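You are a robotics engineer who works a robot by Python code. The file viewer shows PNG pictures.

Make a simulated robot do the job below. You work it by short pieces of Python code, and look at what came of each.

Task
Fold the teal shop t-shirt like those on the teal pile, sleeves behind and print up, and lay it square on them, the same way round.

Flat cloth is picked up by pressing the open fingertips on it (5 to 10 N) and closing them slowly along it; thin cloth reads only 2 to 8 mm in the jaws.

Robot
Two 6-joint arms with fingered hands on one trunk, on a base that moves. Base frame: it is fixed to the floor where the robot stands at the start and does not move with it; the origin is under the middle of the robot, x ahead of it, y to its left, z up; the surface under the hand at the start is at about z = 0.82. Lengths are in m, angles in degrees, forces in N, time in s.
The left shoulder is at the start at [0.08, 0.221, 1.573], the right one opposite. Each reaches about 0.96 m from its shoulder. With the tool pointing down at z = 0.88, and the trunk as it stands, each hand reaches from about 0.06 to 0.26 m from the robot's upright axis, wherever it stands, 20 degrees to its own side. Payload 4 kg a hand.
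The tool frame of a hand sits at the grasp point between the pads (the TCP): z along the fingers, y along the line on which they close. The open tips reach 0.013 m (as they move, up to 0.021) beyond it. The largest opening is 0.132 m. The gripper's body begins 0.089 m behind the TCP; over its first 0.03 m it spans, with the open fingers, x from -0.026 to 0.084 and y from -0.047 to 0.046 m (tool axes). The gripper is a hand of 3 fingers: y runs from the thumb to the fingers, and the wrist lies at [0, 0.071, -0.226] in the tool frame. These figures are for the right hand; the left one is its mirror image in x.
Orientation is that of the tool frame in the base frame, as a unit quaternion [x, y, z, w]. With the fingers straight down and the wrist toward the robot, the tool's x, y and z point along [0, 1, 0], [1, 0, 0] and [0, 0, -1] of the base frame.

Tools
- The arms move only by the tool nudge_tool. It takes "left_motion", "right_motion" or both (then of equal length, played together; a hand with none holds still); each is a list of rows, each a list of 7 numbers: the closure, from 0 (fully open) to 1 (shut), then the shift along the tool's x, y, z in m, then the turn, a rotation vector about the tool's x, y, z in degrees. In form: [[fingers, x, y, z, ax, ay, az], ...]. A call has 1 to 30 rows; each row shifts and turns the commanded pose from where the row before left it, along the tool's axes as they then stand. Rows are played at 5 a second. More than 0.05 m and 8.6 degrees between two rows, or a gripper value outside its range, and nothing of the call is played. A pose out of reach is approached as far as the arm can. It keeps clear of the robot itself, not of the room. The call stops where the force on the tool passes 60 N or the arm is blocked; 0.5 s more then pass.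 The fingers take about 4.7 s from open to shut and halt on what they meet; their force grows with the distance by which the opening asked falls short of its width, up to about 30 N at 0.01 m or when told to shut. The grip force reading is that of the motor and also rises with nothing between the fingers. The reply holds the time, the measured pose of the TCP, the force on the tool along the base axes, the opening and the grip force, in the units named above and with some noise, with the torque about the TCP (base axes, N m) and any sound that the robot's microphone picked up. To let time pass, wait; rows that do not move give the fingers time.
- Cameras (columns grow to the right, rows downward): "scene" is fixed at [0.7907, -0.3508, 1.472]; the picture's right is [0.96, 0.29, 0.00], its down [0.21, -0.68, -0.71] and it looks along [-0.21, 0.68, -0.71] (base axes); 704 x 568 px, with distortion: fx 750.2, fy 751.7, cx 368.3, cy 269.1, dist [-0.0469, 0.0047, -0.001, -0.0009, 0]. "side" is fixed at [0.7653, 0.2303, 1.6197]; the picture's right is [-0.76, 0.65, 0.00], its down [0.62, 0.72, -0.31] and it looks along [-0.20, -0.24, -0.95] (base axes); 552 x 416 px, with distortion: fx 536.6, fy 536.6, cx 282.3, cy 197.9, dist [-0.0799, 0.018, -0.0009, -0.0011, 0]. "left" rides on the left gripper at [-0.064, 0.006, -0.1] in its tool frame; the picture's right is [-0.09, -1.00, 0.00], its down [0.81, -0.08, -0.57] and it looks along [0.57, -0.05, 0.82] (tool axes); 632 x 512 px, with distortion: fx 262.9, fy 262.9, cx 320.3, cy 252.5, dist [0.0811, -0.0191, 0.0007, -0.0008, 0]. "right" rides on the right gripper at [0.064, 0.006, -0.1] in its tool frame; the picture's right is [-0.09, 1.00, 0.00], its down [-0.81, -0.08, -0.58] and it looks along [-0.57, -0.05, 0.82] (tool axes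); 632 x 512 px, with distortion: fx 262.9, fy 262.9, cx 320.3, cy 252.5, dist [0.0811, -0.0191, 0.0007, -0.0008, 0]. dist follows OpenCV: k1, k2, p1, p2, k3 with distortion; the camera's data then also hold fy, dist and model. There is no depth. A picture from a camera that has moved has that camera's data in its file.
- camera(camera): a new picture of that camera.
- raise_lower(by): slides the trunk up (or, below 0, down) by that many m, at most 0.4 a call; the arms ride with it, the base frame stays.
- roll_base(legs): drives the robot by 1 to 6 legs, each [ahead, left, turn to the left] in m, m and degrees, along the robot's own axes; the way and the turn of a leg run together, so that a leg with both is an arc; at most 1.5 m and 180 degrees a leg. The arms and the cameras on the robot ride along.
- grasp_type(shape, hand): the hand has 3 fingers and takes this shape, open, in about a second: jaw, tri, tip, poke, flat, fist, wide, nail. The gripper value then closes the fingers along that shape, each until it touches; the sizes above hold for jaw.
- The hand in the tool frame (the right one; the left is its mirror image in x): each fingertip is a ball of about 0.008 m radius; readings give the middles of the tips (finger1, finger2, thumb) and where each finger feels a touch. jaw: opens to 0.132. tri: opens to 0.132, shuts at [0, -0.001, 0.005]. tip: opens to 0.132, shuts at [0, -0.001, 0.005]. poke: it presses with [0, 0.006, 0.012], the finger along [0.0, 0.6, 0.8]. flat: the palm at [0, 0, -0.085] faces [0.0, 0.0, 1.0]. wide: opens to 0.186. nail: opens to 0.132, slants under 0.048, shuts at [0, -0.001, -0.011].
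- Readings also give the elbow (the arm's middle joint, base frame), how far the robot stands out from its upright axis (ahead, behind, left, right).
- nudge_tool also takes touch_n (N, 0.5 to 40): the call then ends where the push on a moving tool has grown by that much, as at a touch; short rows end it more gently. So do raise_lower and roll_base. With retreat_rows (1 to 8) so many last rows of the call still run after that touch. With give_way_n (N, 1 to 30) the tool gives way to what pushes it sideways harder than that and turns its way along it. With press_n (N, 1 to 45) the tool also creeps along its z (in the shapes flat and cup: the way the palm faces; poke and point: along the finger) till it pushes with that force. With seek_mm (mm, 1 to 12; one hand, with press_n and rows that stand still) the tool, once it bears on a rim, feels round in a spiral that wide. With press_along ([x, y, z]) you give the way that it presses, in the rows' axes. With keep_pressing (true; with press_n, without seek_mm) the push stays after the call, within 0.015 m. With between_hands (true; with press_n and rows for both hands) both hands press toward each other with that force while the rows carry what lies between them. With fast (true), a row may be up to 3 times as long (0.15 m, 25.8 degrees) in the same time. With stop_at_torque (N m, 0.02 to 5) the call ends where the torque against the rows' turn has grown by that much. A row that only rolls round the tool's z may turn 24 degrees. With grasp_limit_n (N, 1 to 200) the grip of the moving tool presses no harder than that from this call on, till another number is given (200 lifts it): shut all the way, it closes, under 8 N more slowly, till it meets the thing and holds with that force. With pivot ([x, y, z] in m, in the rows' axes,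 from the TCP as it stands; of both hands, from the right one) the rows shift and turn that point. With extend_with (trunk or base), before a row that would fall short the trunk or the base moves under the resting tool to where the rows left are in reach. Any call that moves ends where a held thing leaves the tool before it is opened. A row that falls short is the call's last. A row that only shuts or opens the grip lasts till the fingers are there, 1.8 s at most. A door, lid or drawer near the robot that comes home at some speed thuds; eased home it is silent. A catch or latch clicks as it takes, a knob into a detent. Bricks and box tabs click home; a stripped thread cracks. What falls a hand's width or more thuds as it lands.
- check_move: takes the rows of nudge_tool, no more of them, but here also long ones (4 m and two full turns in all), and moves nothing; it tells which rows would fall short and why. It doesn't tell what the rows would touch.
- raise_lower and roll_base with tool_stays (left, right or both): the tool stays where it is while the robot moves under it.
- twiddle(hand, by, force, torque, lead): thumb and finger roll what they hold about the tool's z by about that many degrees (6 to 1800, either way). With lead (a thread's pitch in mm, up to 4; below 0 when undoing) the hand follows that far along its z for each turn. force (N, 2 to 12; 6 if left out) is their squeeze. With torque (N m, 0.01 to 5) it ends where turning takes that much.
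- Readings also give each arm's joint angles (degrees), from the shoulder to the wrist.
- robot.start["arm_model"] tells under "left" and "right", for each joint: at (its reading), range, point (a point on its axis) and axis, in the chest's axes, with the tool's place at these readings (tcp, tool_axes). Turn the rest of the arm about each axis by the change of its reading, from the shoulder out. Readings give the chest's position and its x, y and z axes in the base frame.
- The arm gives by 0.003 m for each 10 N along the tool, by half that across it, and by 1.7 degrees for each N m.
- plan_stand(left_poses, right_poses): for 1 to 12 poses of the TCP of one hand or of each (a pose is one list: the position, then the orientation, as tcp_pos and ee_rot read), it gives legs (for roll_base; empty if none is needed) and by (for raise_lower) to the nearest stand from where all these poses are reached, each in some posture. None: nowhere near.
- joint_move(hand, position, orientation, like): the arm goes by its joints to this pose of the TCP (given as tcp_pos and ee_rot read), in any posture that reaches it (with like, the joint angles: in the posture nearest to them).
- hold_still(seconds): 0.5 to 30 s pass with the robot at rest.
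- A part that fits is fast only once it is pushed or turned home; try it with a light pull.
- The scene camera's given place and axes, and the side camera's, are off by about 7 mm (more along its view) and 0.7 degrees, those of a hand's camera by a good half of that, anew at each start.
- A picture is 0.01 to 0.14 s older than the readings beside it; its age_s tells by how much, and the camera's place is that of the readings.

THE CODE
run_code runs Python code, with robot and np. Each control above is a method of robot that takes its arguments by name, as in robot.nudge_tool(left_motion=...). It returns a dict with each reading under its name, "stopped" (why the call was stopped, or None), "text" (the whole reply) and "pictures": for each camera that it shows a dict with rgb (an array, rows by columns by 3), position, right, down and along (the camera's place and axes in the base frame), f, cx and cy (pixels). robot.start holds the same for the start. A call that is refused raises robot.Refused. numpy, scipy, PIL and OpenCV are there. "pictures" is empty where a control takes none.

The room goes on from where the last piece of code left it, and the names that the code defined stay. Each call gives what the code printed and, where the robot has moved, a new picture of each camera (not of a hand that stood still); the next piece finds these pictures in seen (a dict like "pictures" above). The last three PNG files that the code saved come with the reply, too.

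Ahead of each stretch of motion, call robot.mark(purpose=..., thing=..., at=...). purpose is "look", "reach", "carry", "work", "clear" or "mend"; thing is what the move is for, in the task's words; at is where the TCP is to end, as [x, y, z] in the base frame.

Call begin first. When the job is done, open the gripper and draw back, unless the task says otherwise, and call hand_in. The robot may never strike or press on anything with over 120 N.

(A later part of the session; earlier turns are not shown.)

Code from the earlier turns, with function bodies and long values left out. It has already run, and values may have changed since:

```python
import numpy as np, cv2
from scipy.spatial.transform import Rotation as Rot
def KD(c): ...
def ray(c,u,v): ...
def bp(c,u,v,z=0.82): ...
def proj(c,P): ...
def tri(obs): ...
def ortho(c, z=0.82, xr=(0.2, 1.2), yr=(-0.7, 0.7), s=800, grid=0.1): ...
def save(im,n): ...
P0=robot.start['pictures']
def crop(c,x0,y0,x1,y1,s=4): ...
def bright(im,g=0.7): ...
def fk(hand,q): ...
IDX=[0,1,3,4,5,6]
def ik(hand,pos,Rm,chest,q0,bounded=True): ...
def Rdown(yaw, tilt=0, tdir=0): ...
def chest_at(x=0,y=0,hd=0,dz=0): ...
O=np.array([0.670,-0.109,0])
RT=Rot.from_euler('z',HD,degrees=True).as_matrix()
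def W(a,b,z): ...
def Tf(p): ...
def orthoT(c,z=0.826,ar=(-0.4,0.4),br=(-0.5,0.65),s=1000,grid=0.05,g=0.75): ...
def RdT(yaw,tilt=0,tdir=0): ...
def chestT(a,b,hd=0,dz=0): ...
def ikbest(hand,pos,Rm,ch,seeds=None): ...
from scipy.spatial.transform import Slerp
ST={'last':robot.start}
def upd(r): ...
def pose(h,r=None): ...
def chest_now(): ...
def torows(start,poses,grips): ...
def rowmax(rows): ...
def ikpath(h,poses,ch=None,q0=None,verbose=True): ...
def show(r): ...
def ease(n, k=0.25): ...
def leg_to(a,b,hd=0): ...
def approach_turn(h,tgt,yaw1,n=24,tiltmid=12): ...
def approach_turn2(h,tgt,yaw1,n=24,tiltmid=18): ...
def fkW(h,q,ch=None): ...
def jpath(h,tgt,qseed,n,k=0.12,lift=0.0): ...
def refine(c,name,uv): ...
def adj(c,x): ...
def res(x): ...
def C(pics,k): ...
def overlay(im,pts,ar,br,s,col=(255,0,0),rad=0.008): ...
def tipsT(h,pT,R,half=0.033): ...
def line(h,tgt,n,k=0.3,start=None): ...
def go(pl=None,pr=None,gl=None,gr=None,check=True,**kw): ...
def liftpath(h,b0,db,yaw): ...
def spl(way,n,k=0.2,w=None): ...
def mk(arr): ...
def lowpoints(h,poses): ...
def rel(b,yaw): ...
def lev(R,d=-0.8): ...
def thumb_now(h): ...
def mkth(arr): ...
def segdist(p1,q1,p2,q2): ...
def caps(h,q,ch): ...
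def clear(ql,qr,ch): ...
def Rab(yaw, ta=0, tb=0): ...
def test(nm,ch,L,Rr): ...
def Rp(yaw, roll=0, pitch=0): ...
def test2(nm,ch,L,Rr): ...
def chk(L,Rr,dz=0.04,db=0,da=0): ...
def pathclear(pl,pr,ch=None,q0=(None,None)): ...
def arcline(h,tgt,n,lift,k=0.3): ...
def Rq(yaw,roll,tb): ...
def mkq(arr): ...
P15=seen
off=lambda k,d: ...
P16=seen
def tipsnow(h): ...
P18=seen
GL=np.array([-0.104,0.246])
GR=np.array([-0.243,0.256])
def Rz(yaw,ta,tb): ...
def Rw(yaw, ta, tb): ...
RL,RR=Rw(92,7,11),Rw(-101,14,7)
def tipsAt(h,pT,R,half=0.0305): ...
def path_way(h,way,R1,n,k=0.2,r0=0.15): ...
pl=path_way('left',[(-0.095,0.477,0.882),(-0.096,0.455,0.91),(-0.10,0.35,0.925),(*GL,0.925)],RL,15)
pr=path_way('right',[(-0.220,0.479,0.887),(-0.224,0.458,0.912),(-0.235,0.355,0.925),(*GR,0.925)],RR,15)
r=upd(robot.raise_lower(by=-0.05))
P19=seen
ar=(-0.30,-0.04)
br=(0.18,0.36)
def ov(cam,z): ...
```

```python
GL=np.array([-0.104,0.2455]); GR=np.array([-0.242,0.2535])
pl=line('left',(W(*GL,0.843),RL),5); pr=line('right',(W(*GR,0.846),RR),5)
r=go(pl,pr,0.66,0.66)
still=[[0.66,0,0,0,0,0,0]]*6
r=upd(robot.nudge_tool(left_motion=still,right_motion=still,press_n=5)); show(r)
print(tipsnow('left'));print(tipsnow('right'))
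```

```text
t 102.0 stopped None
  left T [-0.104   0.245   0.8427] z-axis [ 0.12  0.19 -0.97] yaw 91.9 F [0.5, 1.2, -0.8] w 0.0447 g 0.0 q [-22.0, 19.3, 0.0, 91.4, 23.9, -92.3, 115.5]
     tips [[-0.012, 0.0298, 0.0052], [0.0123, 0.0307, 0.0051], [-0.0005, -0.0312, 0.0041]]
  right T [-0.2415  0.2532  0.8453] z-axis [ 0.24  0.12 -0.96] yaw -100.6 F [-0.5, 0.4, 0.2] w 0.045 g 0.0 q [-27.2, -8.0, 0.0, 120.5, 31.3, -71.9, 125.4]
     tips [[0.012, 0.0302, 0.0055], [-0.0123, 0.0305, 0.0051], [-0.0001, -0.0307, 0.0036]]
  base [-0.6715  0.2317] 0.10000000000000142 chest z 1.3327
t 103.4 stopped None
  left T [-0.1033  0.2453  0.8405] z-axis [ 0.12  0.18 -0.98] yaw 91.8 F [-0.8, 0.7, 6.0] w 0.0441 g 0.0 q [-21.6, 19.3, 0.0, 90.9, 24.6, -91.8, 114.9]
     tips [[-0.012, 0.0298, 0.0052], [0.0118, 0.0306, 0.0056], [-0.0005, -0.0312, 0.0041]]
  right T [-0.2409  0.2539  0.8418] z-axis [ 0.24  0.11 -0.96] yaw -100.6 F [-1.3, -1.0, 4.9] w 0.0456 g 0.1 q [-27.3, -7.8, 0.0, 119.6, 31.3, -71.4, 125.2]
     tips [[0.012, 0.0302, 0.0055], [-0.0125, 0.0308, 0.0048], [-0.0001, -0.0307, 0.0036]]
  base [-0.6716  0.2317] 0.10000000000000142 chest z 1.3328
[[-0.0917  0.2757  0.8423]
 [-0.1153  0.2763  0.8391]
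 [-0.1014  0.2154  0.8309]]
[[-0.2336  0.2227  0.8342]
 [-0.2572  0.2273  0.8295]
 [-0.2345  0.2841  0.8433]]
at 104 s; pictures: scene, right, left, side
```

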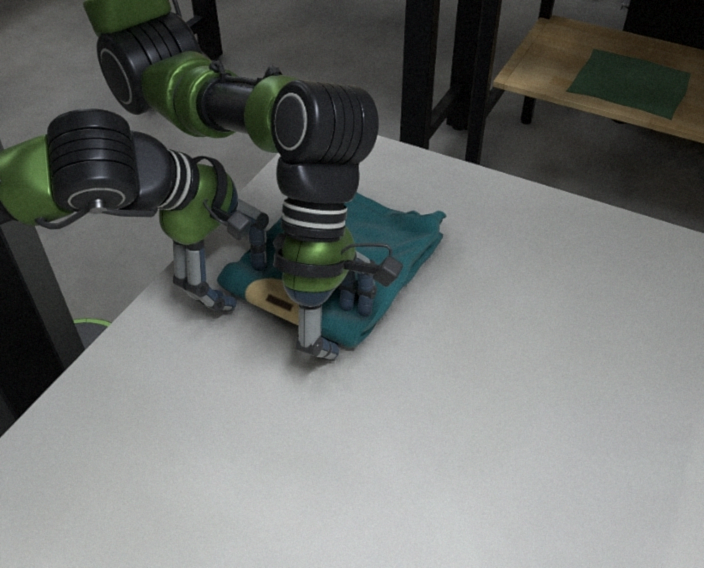

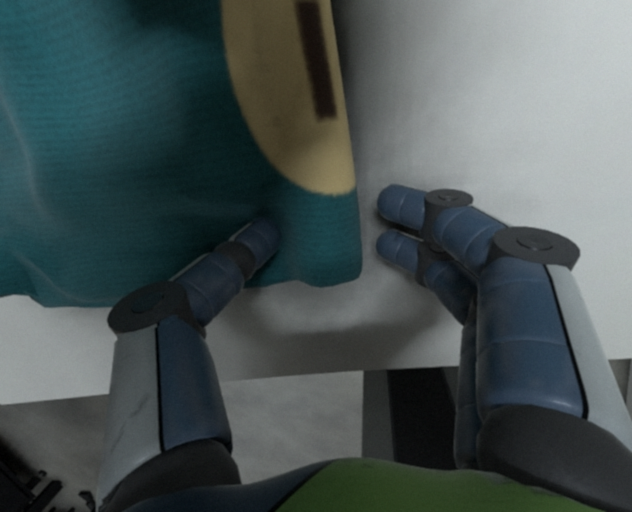

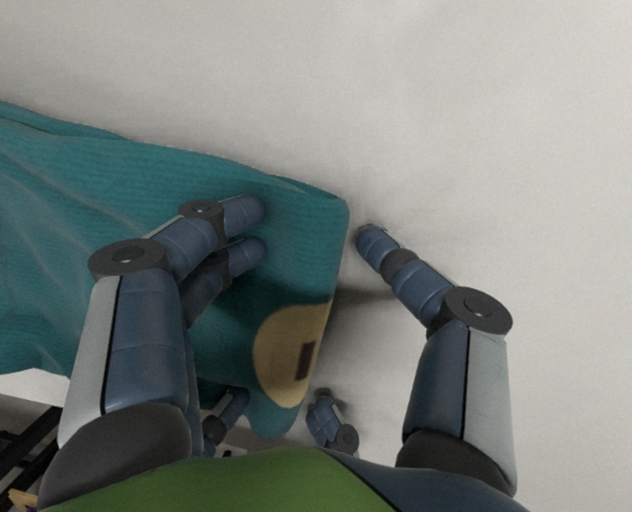

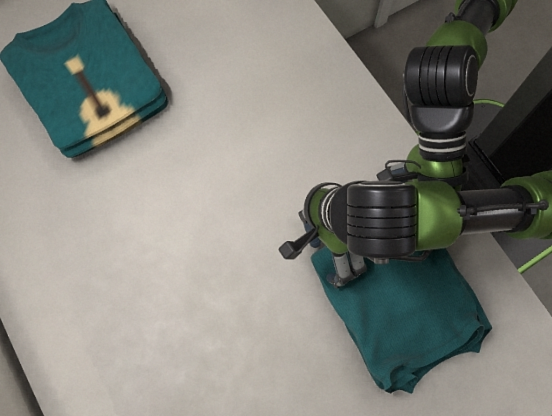

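```python
def closerows(h,dtb,gs):
    p0,R0=pose(h); n=len(gs); m=n-2
    ps=[(p0,RT@Rot.from_rotvec([np.radians(dtb*min(1,((k+1)/m)**1.5)),0,0]).as_matrix()@RT.T@R0) for k in range(n)]
    return torows((p0,R0),ps,gs)
gs=list(np.linspace(0.69,1.0,11))+[1,1]
r=upd(robot.nudge_tool(left_motion=closerows('left',8,gs),right_motion=closerows('right',6,gs),press_n=5)); show(r)
print(tipsnow('left'));print(tipsnow('right'))
```

```text
t 106.3 stopped None
  left T [-0.1031  0.2465  0.8375] z-axis [ 0.12  0.33 -0.94] yaw 92.0 F [0.2, 1.4, 5.1] w 0.0165 g 30.5 q [-25.2, 21.1, 0.0, 87.9, 16.0, -93.4, 116.4]
     tips [[-0.0123, 0.0125, 0.0041], [0.0122, 0.0129, 0.0024], [0.0002, -0.008, 0.0003]]
  right T [-0.2393  0.255   0.837 ] z-axis [ 0.24  0.22 -0.95] yaw -100.8 F [-1.1, -0.4, 5.1] w 0.0159 g 30.7 q [-23.9, -9.6, 0.0, 118.6, 39.2, -67.7, 120.7]
     tips [[0.0117, 0.01, 0.0033], [-0.0119, 0.013, 0.0029], [-0.0006, -0.0098, 0.0009]]
  base [-0.6715  0.2317] 0.10000000000000142 chest z 1.3327
[[-0.0908  0.2595  0.8393]
 [-0.1153  0.2596  0.8379]
 [-0.103   0.239   0.8346]]
[[-0.2291  0.2435  0.8335]
 [-0.2522  0.2461  0.8285]
 [-0.2378  0.2646  0.8386]]
at 106 s; pictures: scene, right, left, side
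```

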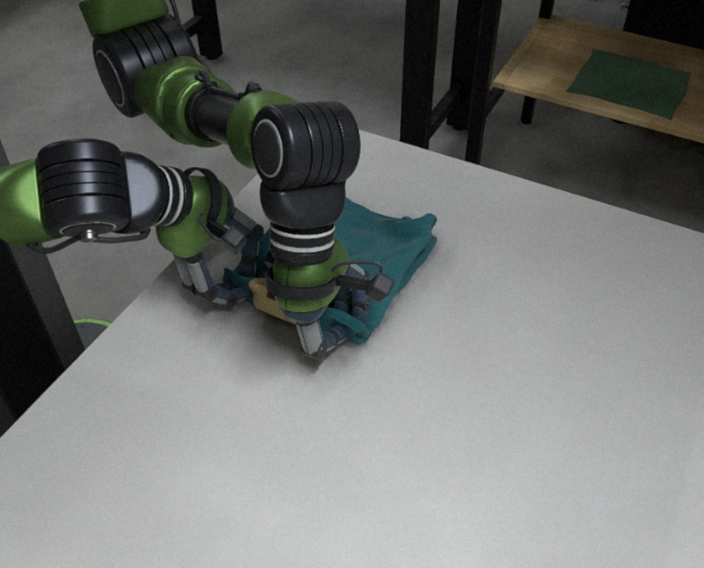

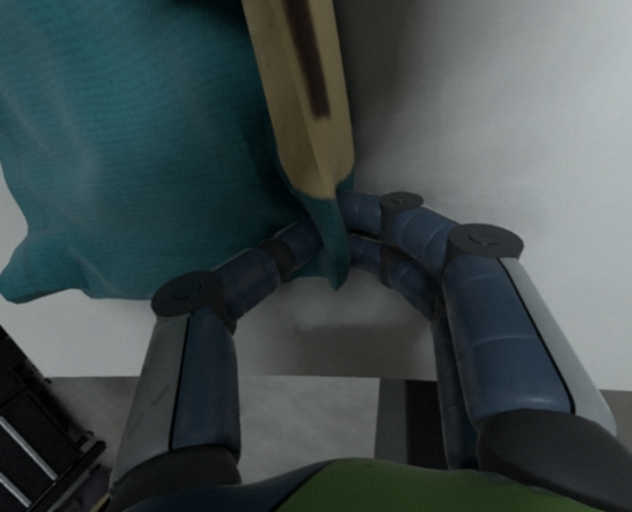

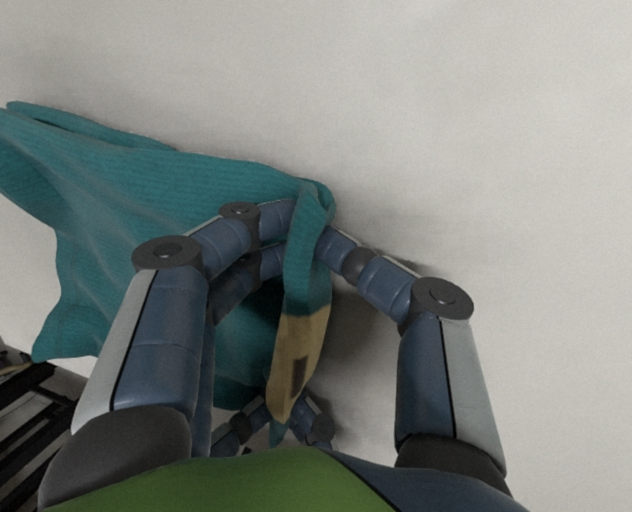

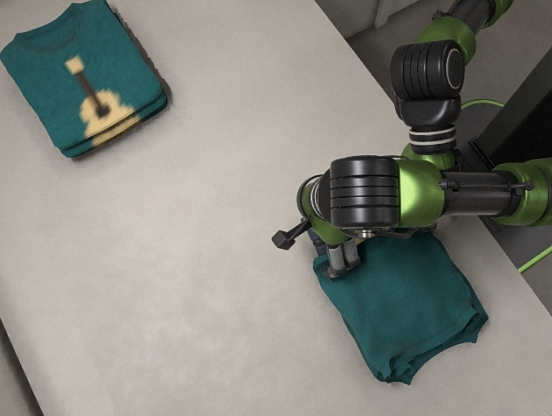

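```python
robot.mark(purpose='carry',thing='folded teal t-shirt onto the teal pile',at=[float(x) for x in W(0.143,-0.112,0.905)])
def pair(way,n,k=0.2,d=0.138):
    # way rows: centre a,b,z, line angle, left yaw,ta,tb, right yaw,ta,tb
    arr=spl(way,n,k); L=[];Rr=[]
    for v in arr:
        e=np.array([np.cos(np.radians(v[3])),np.sin(np.radians(v[3])),0])*d/2
        L.append((W(*(v[:3]+e)),Rw(*v[4:7]))); Rr.append((W(*(v[:3]-e)),Rw(*v[7:10])))
    return L,Rr
way=[(-0.1712,0.2508,0.8373,-3.6, 92,7,19.5, -101,14,13),
     (-0.167,0.257,0.90,-3.3, 92,8,13, -101,15,8),
     (-0.135,0.245,1.0,-2, 93,11,2, -102,19,1),
     (-0.055,0.175,1.10,0.5, 95,15,-11, -102,23,-7),
     (0.078,0.03,1.14,3.3, 97,19,-20, -101,27,-12)]
pl,pr=pair(way,26,0.25)
pathclear(pl,pr); print(rowmax(torows(pose('left'),pl,1)),rowmax(torows(pose('right'),pr,1)))
r=go(pl,pr,1,1)
```

```text
left err max 0.0 at 24 qmin [ -25.   22.    0.   16.   16. -103.  103.] qmax [-16.  81.   0. 100.  52. -55. 126.] dqmax [ 1.  5.  0. 10.  3.  4.  5.]
right err max 2.1 at 18 qmin [ -28.   -9.    0.  106.   23. -115.  109.] qmax [  2.  41.   0. 131.  38. -69. 135.] dqmax [2. 3. 0. 3. 2. 4. 2.]
   least clearance (np.float64(0.007), 'fore', 'palm') row 5 wall 0.419
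(np.float64(0.0259), np.float64(2.71)) (np.float64(0.0264), np.float64(1.86))
t 112.7 stopped None
  left T [0.149  0.0336 1.1374] z-axis [ 0.33 -0.33 -0.89] yaw 96.7 F [-1.6, 2.5, -0.8] w 0.0153 g 30.0 q [-23.4, 74.9, 0.0, 28.4, 48.6, -59.4, 108.6]
     tips [[-0.0121, 0.0127, 0.0039], [0.0114, 0.0119, 0.0029], [0.0002, -0.008, 0.0003]]
  right T [0.009  0.0243 1.1373] z-axis [ 0.45 -0.19 -0.87] yaw -100.5 F [0.3, -0.2, 0.4] w 0.0153 g 29.7 q [1.9, 40.5, 0.0, 108.3, 33.0, -113.8, 109.8]
     tips [[0.0117, 0.0116, 0.0033], [-0.0115, 0.0121, 0.0044], [-0.0001, -0.0088, -0.0011]]
  base [-0.6715  0.2317] 0.10000000000000142 chest z 1.3327
at 113 s; pictures: scene, right, left, side
```

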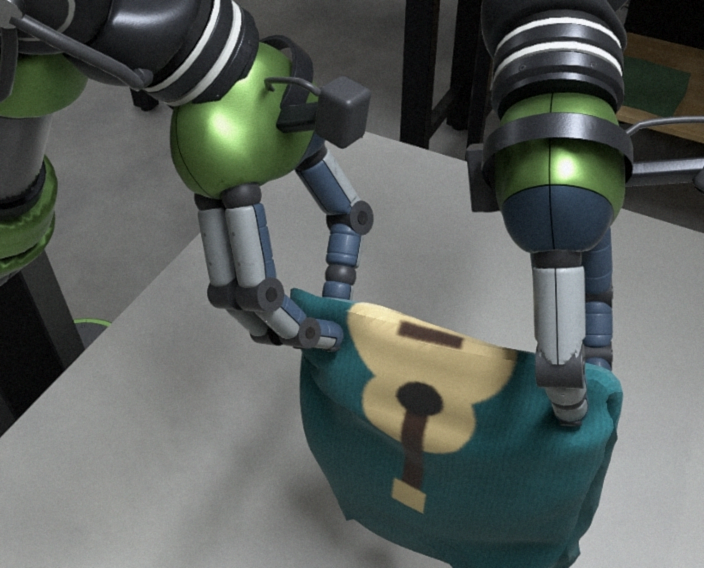

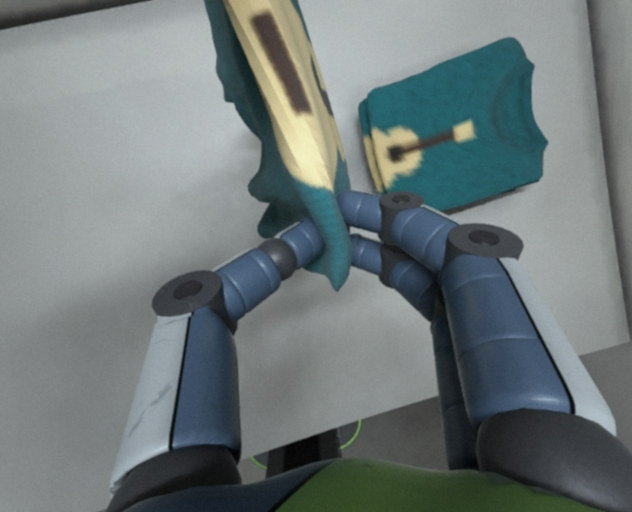

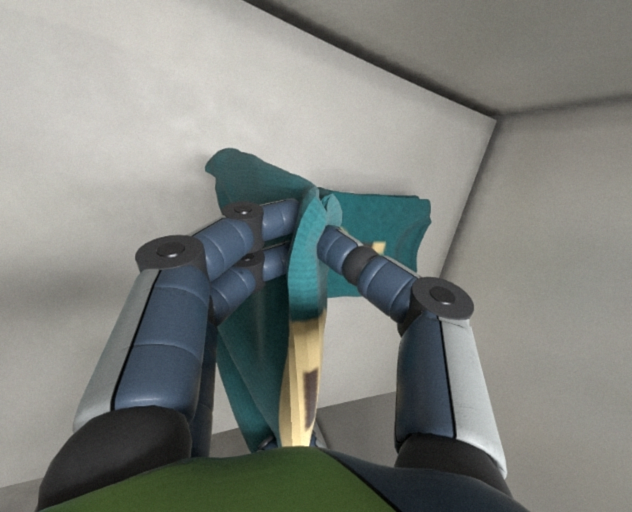

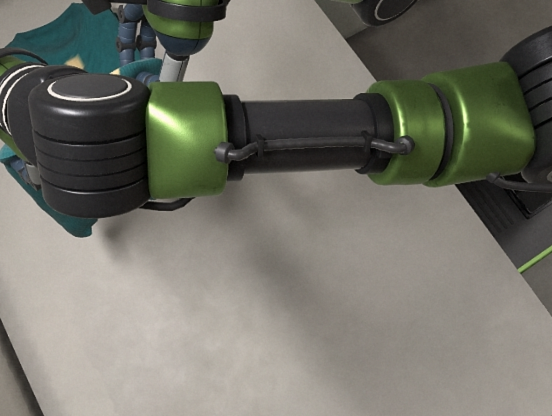

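```python
P20=seen
sc,rt,lf,sd=[C(P20,k) for k in ['scene','right','left','side']]
X,e=tri([(sc,431,335),(rt,281,61),(lf,310,384)]); print('bridge',Tf(X),np.round(e,4))
Xh,e=tri([(sc,420,398),(rt,328,108)]); print('hole',Tf(Xh),np.round(e,4))
def onray(c,uv,P,d):
    p,u=ray(c,*uv); m=(P-p)@u; h=np.linalg.norm(p+m*u-P); 
    return [Tf(p+u*(m+s*np.sqrt(max(0,d*d-h*h)))) for s in (-1,1)]
print('head',onray(sc,(409,495),Xh,0.101)); print('collar near tip',onray(sc,(347,519),Xh,0.230))
X,e=tri([(lf,226,150),(sd,85,236)]); print('hem far corner',Tf(X),np.round(e,4))
X,e=tri([(rt,395.5,153),(C(P18,'side'),102.6,110.6),(C(P0,'right'),404.6,261.2)]); print('pile hole',Tf(X),np.round(e,4))
X,e=tri([(rt,463.5,130.5),(C(P18,'side'),74,65.6),(C(P0,'right'),388.2,319.2)]); print('pile head',Tf(X),np.round(e,4))
save(np.hstack([orthoT(rt,0.872,(-0.06,0.23),(-0.39,-0.05),2400),orthoT(C(P18,'side'),0.872,(-0.06,0.23),(-0.39,-0.05),2400)]),'a.png')
save(bright(crop(P20['scene'],270,270,650,568,3),0.55),'b.png')
```

```text
bridge [0.0756 0.0244 1.1511] [0.0034 0.0018 0.003 ]
hole [0.0729 0.0062 1.1199] [0.0048 0.0048]
head [array([ 0.1047, -0.0727,  1.1744]), array([0.0771, 0.0062, 1.019 ])]
collar near tip [array([ 0.1148, -0.1433,  1.2896]), array([0.0203, 0.0271, 0.897 ])]
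hem far corner [0.1857 0.0477 0.8762] [0.0015 0.0015]
pile hole [ 0.0779 -0.1237  0.8732] [0.0015 0.0015 0.001 ]
pile head [ 0.0826 -0.2252  0.8708] [0.0013 0.0017 0.0004]
at 113 s; pictures: a.png, b.png
```

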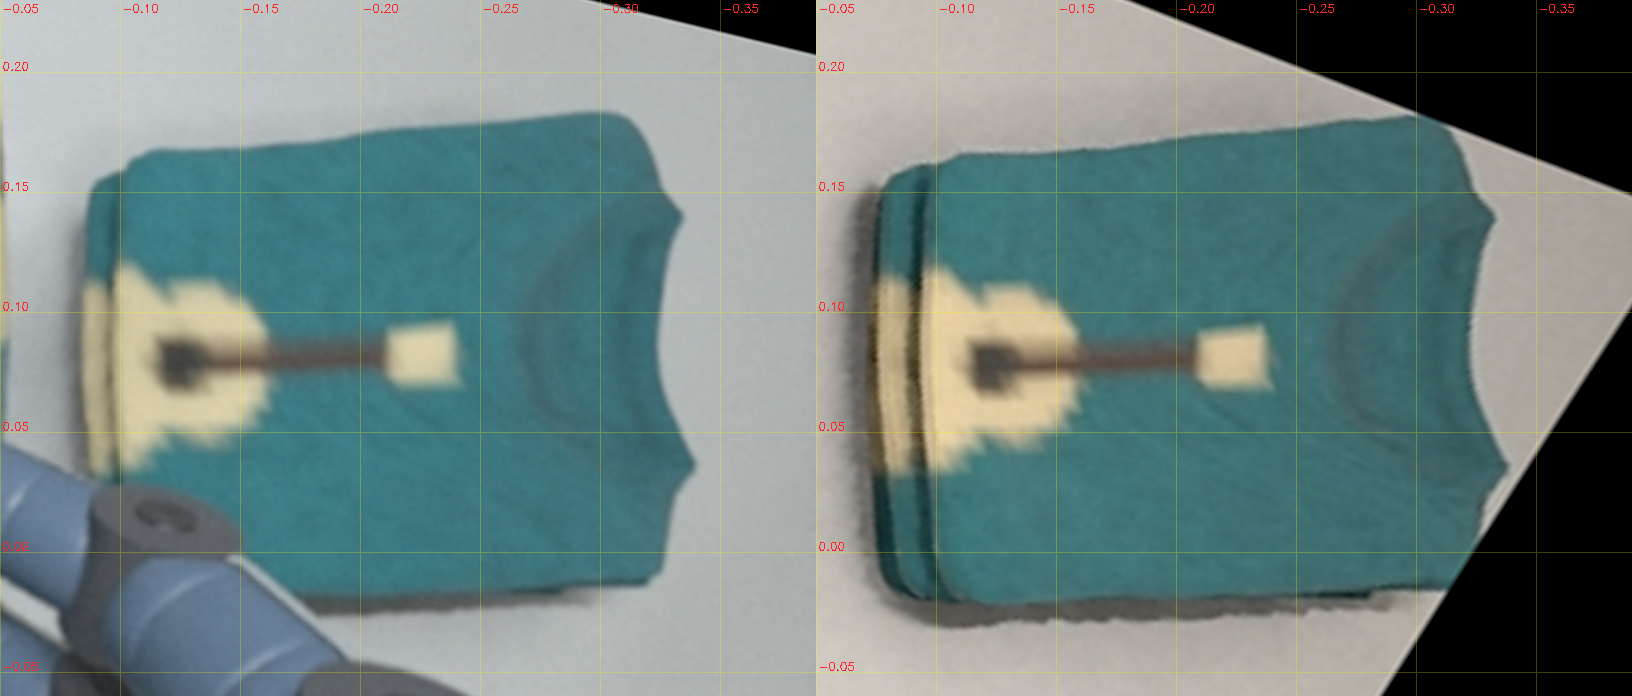

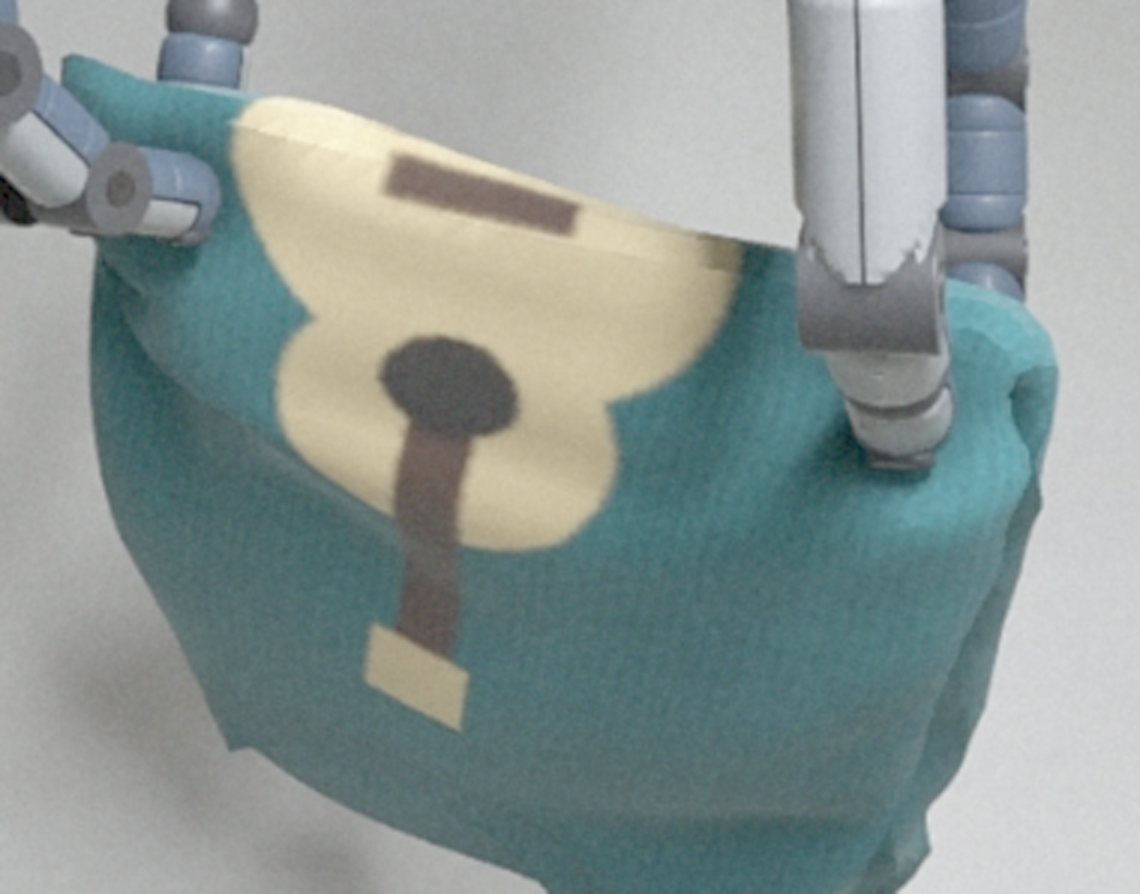

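```python
save(np.hstack([bright(crop(P20['left'],190,130,350,290,5),0.5),bright(crop(P20['right'],190,0,350,260,3),0.5)[:, :][np.linspace(0,779,800).astype(int)]]),'a.png')
save(bright(crop(P20['side'],0,40,200,260,5),0.5),'b.png')
```

```text
at 113 s; pictures: a.png, b.png
```

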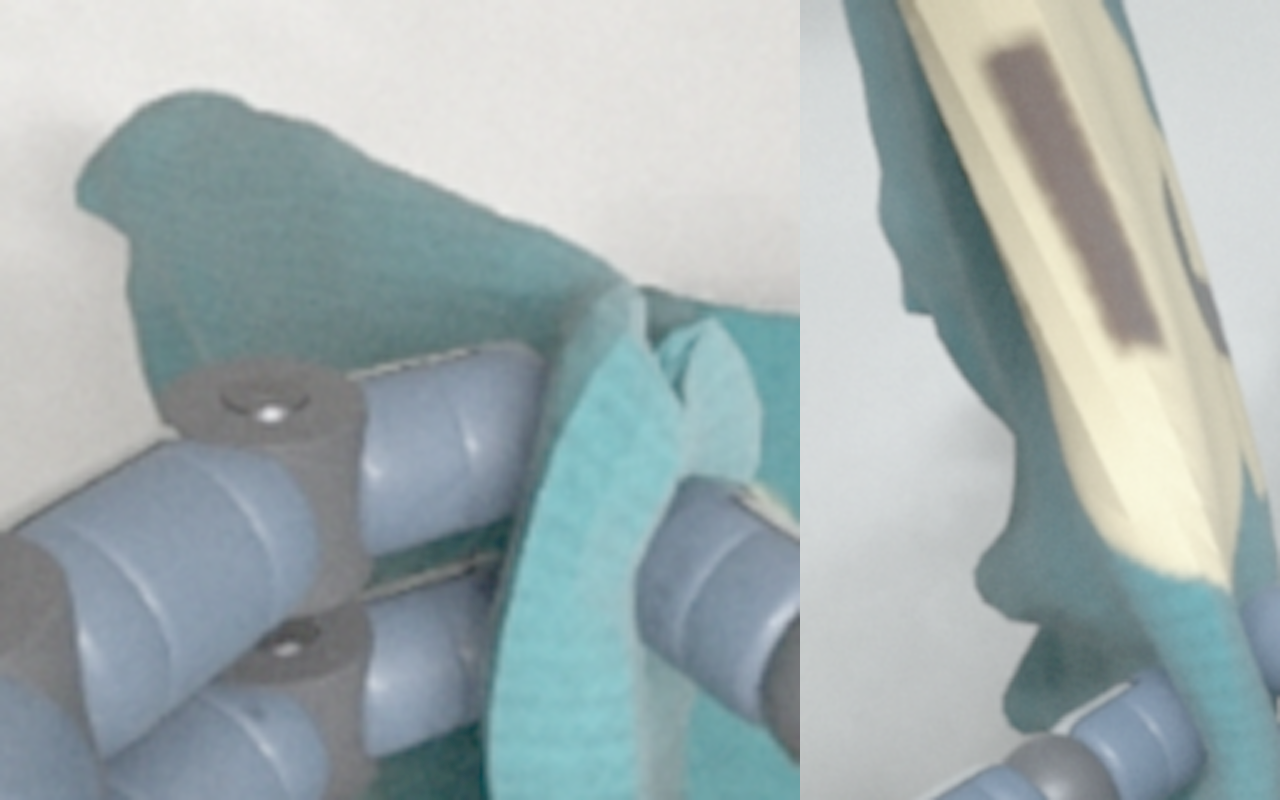

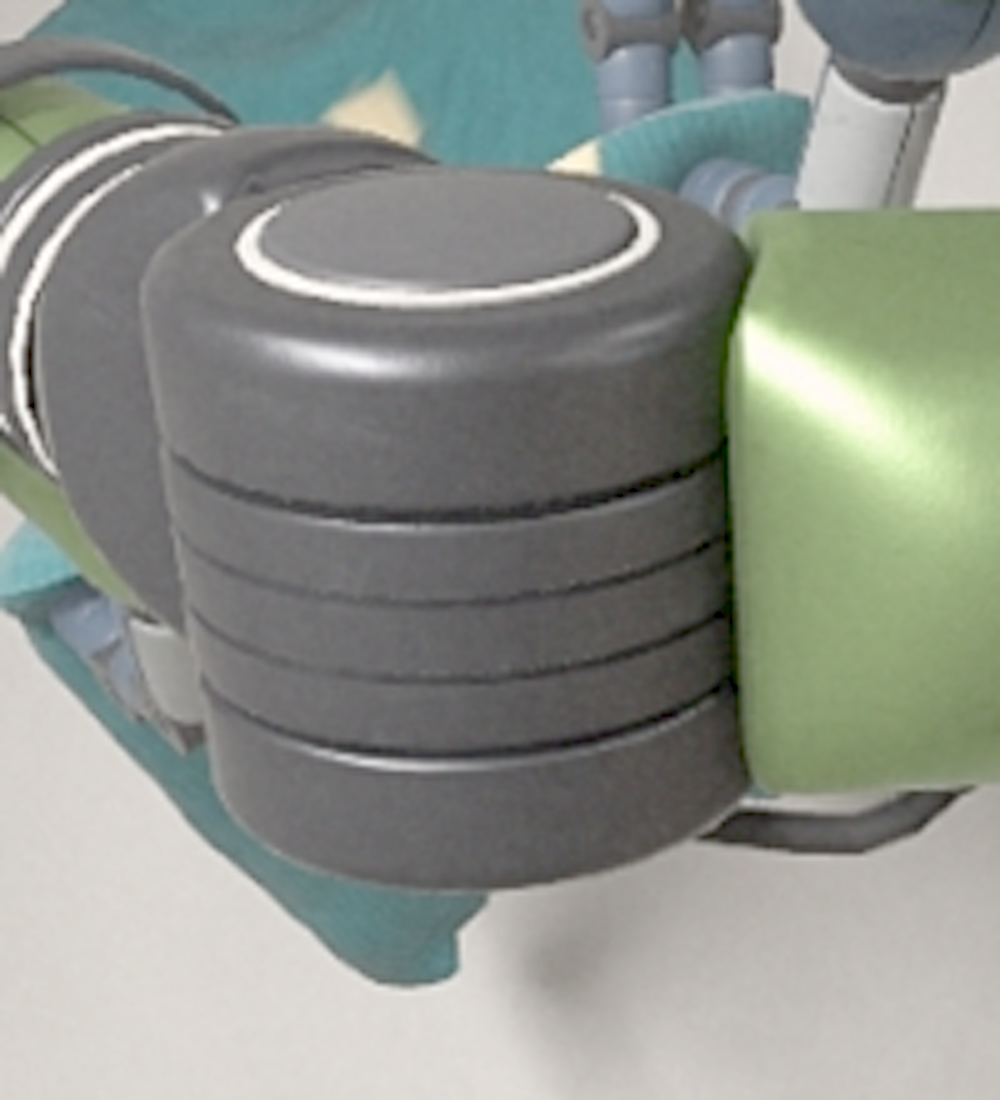

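```python
BB=-0.14
ch2=chestT(-0.662,BB,0.1,-0.24)
b0=0.029+(BB-0.2317)
lay=[(0.0885,b0,1.137,3.8, 97,19,-20, -101,27,-12),
     (0.088,-0.352,1.105,3.6, 97,19,-22, -101,27,-16),
     (0.087,-0.340,1.082,3.5, 97,19,-23, -101,27,-18),
     (0.085,-0.300,1.068,3.4, 97,19,-24, -101,26,-19),
     (0.082,-0.250,1.050,3.3, 97,18,-25, -101,25,-21),
     (0.079,-0.200,1.015,3.2, 97,17,-27, -101,24,-23),
     (0.077,-0.155,0.968,3.1, 97,17,-28, -101,24,-25),
     (0.075,-0.122,0.922,3.0, 97,17,-29, -101,24,-26)]
pl,pr=pair(lay,28,0.15,0.139)
ql,qr=pathclear(pl,pr,ch2)
print(ql[::3][:,IDX].round());print(qr[::3][:,IDX].round())
print([clear(a,b,ch2)[4] for a,b in zip(ql[::3],qr[::3])])
pe=pair([lay[-1],(0.074,-0.104,0.90,3.0, 97,17,-30, -101,24,-27)],3,0.15,0.139)
pathclear(*pe,ch2,(ql[-1],qr[-1]))
```

```text
left err max 0.0 at 24 qmin [-24.  50.   0.  19.  50. -69.  83.] qmax [ -3.  77.   0.  48.  71. -54. 106.] dqmax [1. 3. 0. 5. 2. 2. 2.]
right err max 0.0 at 26 qmin [ -28.   30.    0.   84.    3. -113.  103.] qmax [  2.  40.   0. 107.  32. -84. 115.] dqmax [2. 2. 0. 2. 2. 2. 2.]
   least clearance (np.float64(0.021), 'palm', 'cam') row 20 wall 0.045
[[-23.  77.  24.  50. -57. 106.]
 [-23.  76.  19.  55. -54. 101.]
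 [-21.  68.  31.  55. -57. 103.]
 [-18.  61.  42.  56. -62. 105.]
 [-15.  58.  46.  58. -65. 104.]
 [-12.  55.  48.  61. -67. 102.]
 [ -9.  52.  48.  64. -69.  98.]
 [ -6.  51.  46.  67. -69.  93.]
 [ -4.  50.  41.  70. -69.  87.]
 [ -3.  50.  38.  71. -69.  83.]]
[[   2.   40.  107.   32. -113.  108.]
 [   1.   37.  107.   28. -112.  104.]
 [  -3.   34.  107.   23. -109.  103.]
 [  -8.   33.  106.   19. -107.  106.]
 [ -13.   33.  103.   15. -104.  108.]
 [ -17.   32.  100.   11. -101.  109.]
 [ -21.   32.   96.    8.  -97.  111.]
 [ -24.   31.   92.    6.  -92.  112.]
 [ -27.   30.   87.    4.  -87.  114.]
 [ -28.   30.   84.    3.  -84.  115.]]
[np.float64(0.045), np.float64(0.051), np.float64(0.062), np.float64(0.062), np.float64(0.062), np.float64(0.062), np.float64(0.062), np.float64(0.062), np.float64(0.062), np.float64(0.062)]
left err max 0.0 at 0 qmin [ -3.  51.   0.  32.  72. -69.  77.] qmax [ -1.  51.   0.  36.  74. -69.  82.] dqmax [1. 1. 0. 2. 1. 0. 2.]
right err max 0.0 at 1 qmin [-30.  30.   0.  79.   1. -82. 115.] qmax [-29.  31.   0.  82.   2. -80. 116.] dqmax [1. 0. 0. 2. 1. 1. 0.]
   least clearance (np.float64(0.021), 'palm', 'cam') row 0 wall 0.062
at 113 s; pictures: none, as the robot has not moved
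```

```python
c=C(P16,'left'); p,d=ray(c,612,468); p=Tf(p); d=RT.T@d; hd=p+d*(-0.46-p[1])/d[1]; print('handle',hd)
leg=leg_to(-0.662,BB,0.1); leg[2]=0.0; print(leg)
if hd[0]<-1.0 or hd[2]>1.6:
    r=upd(robot.roll_base(legs=[leg])); show(r)
```

```text
handle [-0.7146 -0.46    1.1627]
[0.008826191725496556, -0.371749009427312, 0.0]
at 113 s; pictures: none, as the robot has not moved
```

```python
save(bright(crop(P16['left'],500,380,632,512,6),0.7),'a.png')
def wallview(c,s=700):
    As=np.arange(-1.4,0.4,1/s); Zs=np.arange(1.6,0.0,-1/s); A,Z=np.meshgrid(As,Zs)
    Pw=np.stack([A.ravel(),np.full(A.size,-0.482),Z.ravel()],1)@RT.T+O
    uv=proj(c,Pw).astype(np.float32)
    im=cv2.remap(np.ascontiguousarray(c['rgb']),uv[:,0].reshape(A.shape),uv[:,1].reshape(A.shape),cv2.INTER_CUBIC)
    for a in np.arange(-1.4,0.4,0.2): cv2.putText(im,'%.1f'%a,(int((a+1.4)*s),12),0,0.45,(255,0,0),1)
    for z in np.arange(0.2,1.6,0.2): cv2.putText(im,'%.1f'%z,(0,int((1.6-z)*s)),0,0.45,(255,0,0),1)
    return im
save(np.vstack([np.hstack([wallview(C(P16,'left'),400),wallview(C(P15,'left'),400)]),np.hstack([wallview(C(P15,'right'),400),wallview(C(P20,'left'),400)])]),'b.png')
print(ST['last']['stands out'], Tf(ST['last']['right_elbow']))
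```

```text
[0.87, 0.29, 0.31, 0.3] [-0.3201  0.0053  1.072 ]
at 113 s; pictures: a.png, b.png
```

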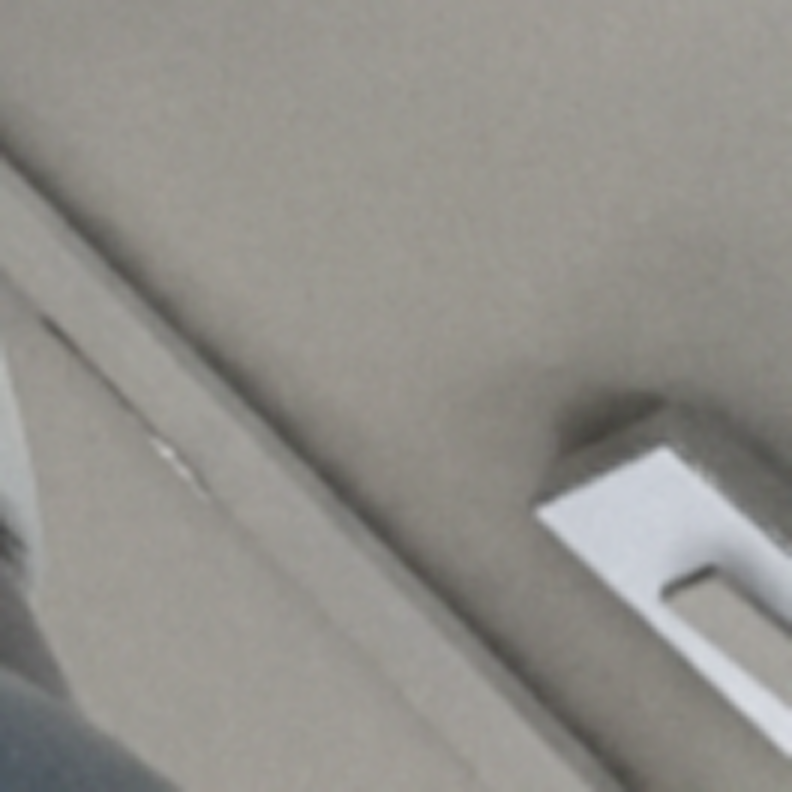

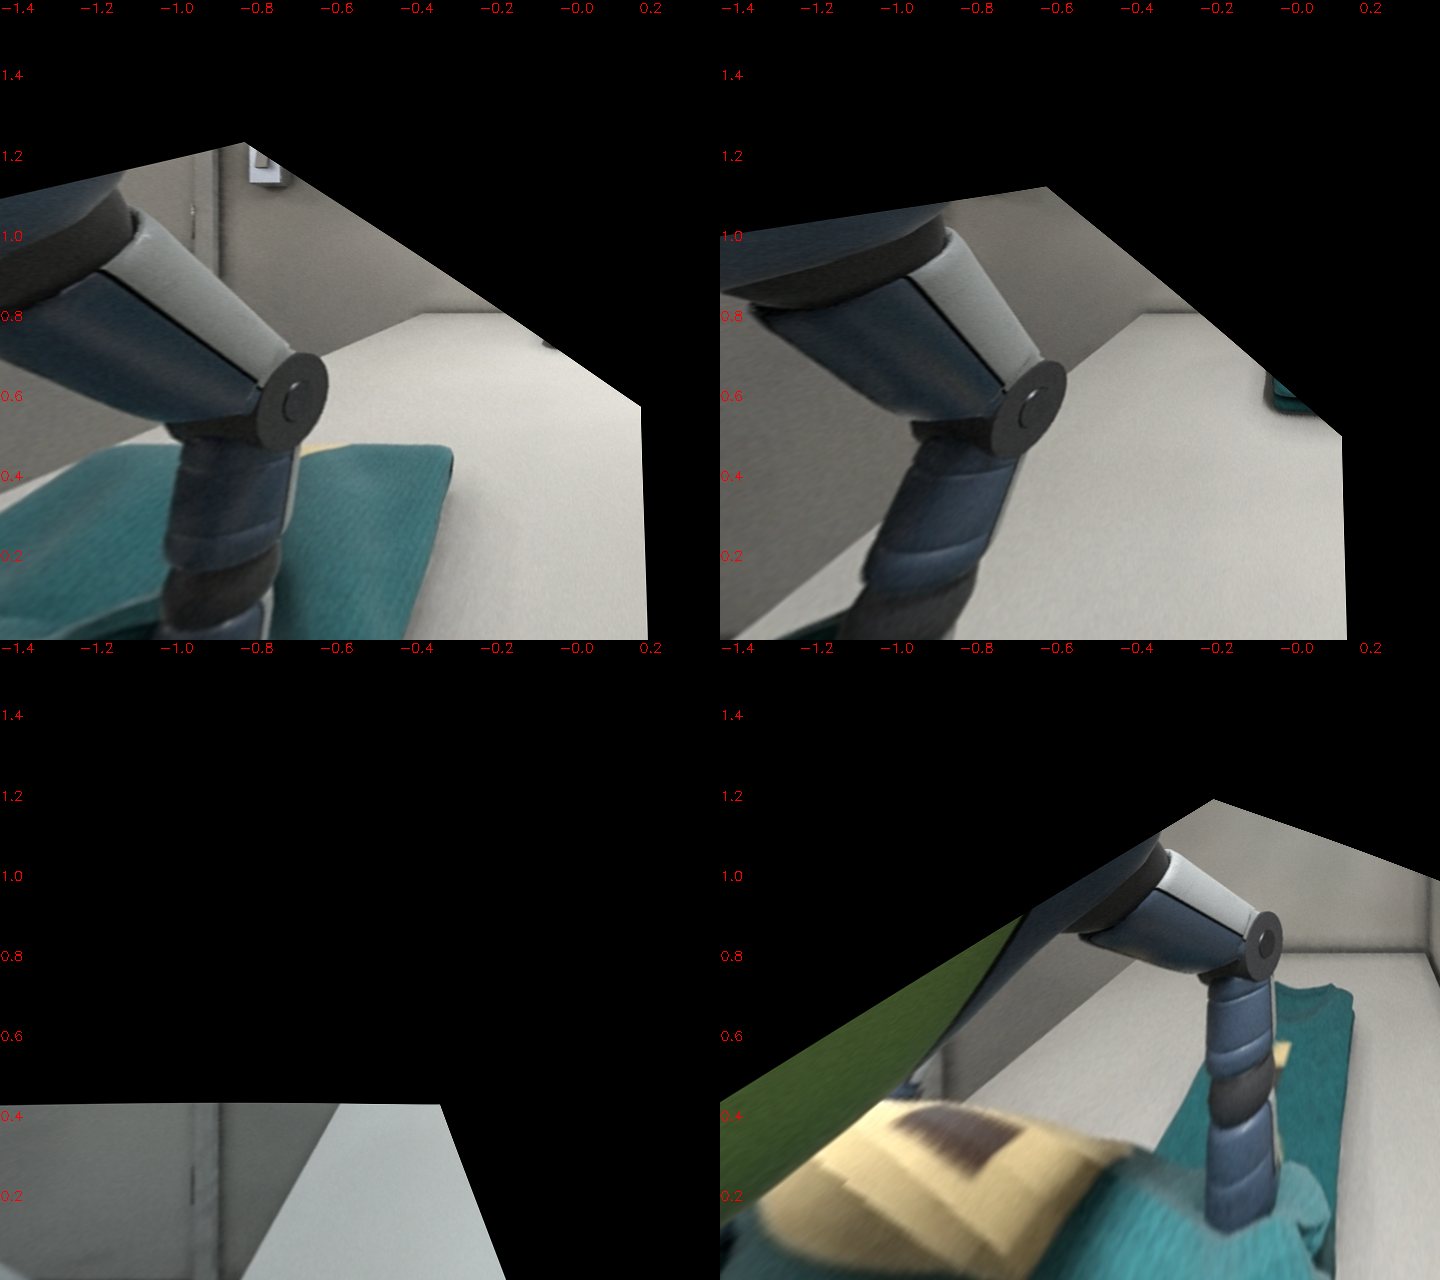

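```python
BB=-0.125
ch2=chestT(-0.662,BB,0.1,-0.24)
b0=0.029+(BB-0.2317)
lay=[(0.0885,b0,1.137,3.8, 97,19,-20, -101,27,-12),
     (0.088,-0.348,1.108,3.6, 97,21,-24, -101,28,-16),
     (0.087,-0.340,1.082,3.5, 97,21,-24, -101,28,-18),
     (0.085,-0.300,1.068,3.4, 97,19,-24, -101,26,-19),
     (0.082,-0.250,1.050,3.3, 97,18,-25, -101,25,-21),
     (0.079,-0.200,1.015,3.2, 97,17,-27, -101,24,-23),
     (0.077,-0.155,0.968,3.1, 97,17,-28, -101,24,-25),
     (0.075,-0.122,0.922,3.0, 97,17,-29, -101,24,-26)]
pl,pr=pair(lay,28,0.15,0.139)
ql,qr=pathclear(pl,pr,ch2)
leg=leg_to(-0.662,BB,0.1); leg[2]=0.0; print(leg)
if ql[:,3].min()>17:
    r=upd(robot.roll_base(legs=[leg])); show(r); print(r['text'][-400:])
```

```text
left err max 0.0 at 24 qmin [-24.  51.   0.  25.  50. -68.  84.] qmax [ -4.  76.   0.  47.  71. -52. 107.] dqmax [1. 2. 0. 3. 2. 2. 2.]
right err max 0.0 at 0 qmin [ -27.   29.    0.   86.    3. -113.  101.] qmax [  3.  40.   0. 108.  33. -84. 113.] dqmax [2. 2. 0. 2. 2. 2. 2.]
   least clearance (np.float64(0.021), 'palm', 'cam') row 20 wall 0.053
[0.008852371650985097, -0.3567490322736126, 0.0]
t 115.8 stopped None
  left T [ 0.1591 -0.3136  1.1382] z-axis [ 0.33 -0.33 -0.89] yaw 97.0 F [-1.2, 2.0, -1.5] w 0.0153 g 29.9 q [-23.3, 74.9, 0.0, 28.6, 48.6, -59.4, 108.6]
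     tips [[-0.0121, 0.0127, 0.0039], [0.0114, 0.0119, 0.0029], [0.0002, -0.008, 0.0003]]
  right T [ 0.0186 -0.3229  1.1382] z-axis [ 0.45 -0.18 -0.87] yaw -99.7 F [0.3, -0.2, 0.3] w 0.0153 g 30.1 q [1.8, 40.6, 0.0, 108.3, 33.3, -114.0, 109.6]
     tips [[0.0117, 0.0116, 0.0033], [-0.0115, 0.0121, 0.0044], [-0.0001, -0.0088, -0.0011]]
  base [-0.6592 -0.1221] 0.40000000000000036 chest z 1.3327
, 0.0044], [-0.0001, -0.0088, -0.0011]]
right_joint angles: [1.8, 40.6, 0.0, 108.3, 33.3, -114.0, 109.6]
right_elbow: [0.309, -0.401, 1.073]
trunk travel left (down, up): [-0.585, 0.255]
robot x, y, heading: [-0.0003, -0.123, -8.9]
stands out: [0.87, 0.29, 0.32, 0.3]
chest position: [0.0016, -0.1184, 1.3327]
chest axes: [[0.9876, -0.1567, -0.0038], [0.1567, 0.9876, -0.0009], [0.0039, 0.0003, 1.0]]
at 116 s; pictures: scene, right, left, side
```

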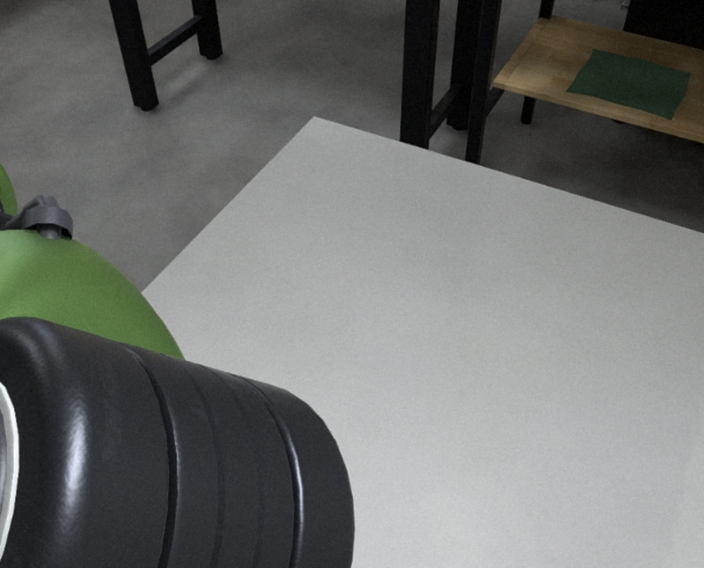

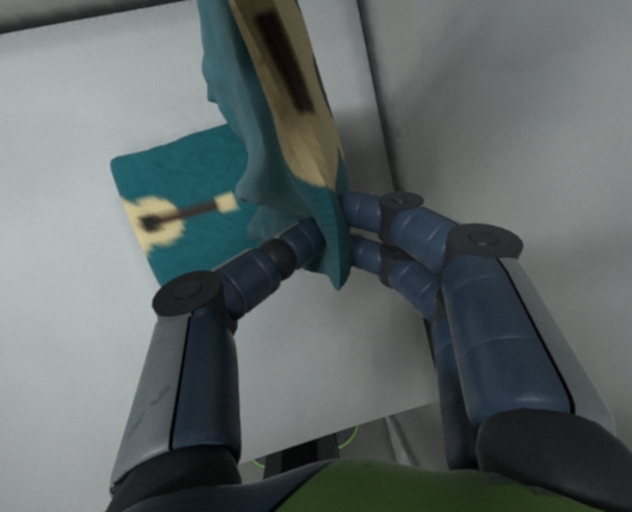

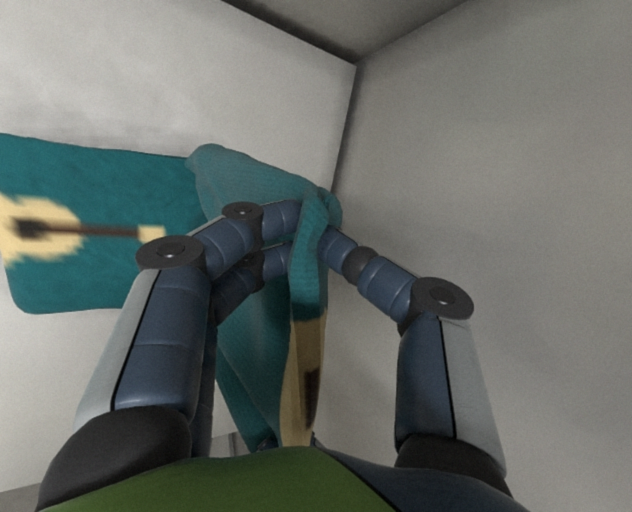

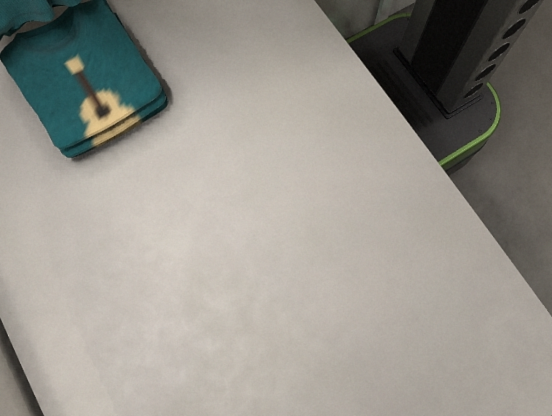

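```python
P21=seen
sc,rt,lf,sd=[C(P21,k) for k in ['scene','right','left','side']]
print('hole',Tf(bp(rt,150.5,222,0.8732)),Tf(bp(lf,28,227.5,0.8732)),' expected 0.078 -0.124')
print('head',Tf(bp(rt,226,202.5,0.871)),' expected 0.083 -0.225')
save(np.hstack([orthoT(lf,0.872,(-0.06,0.23),(-0.39,-0.05),2000),orthoT(rt,0.872,(-0.06,0.23),(-0.39,-0.05),2000)]),'a.png')
save(bright(crop(P21['side'],0,0,180,170,6),0.5),'b.png')
save(np.hstack([orthoT(c,0.93,(-0.06,0.23),(-0.39,-0.2),2400,g=0.5) for c in (lf,rt,sd)]),'c.png')
```

```text
hole [ 0.0791 -0.124   0.8732] [ 0.0771 -0.1257  0.8732]  expected 0.078 -0.124
head [ 0.0816 -0.2252  0.871 ]  expected 0.083 -0.225
at 116 s; pictures: a.png, b.png, c.png
```

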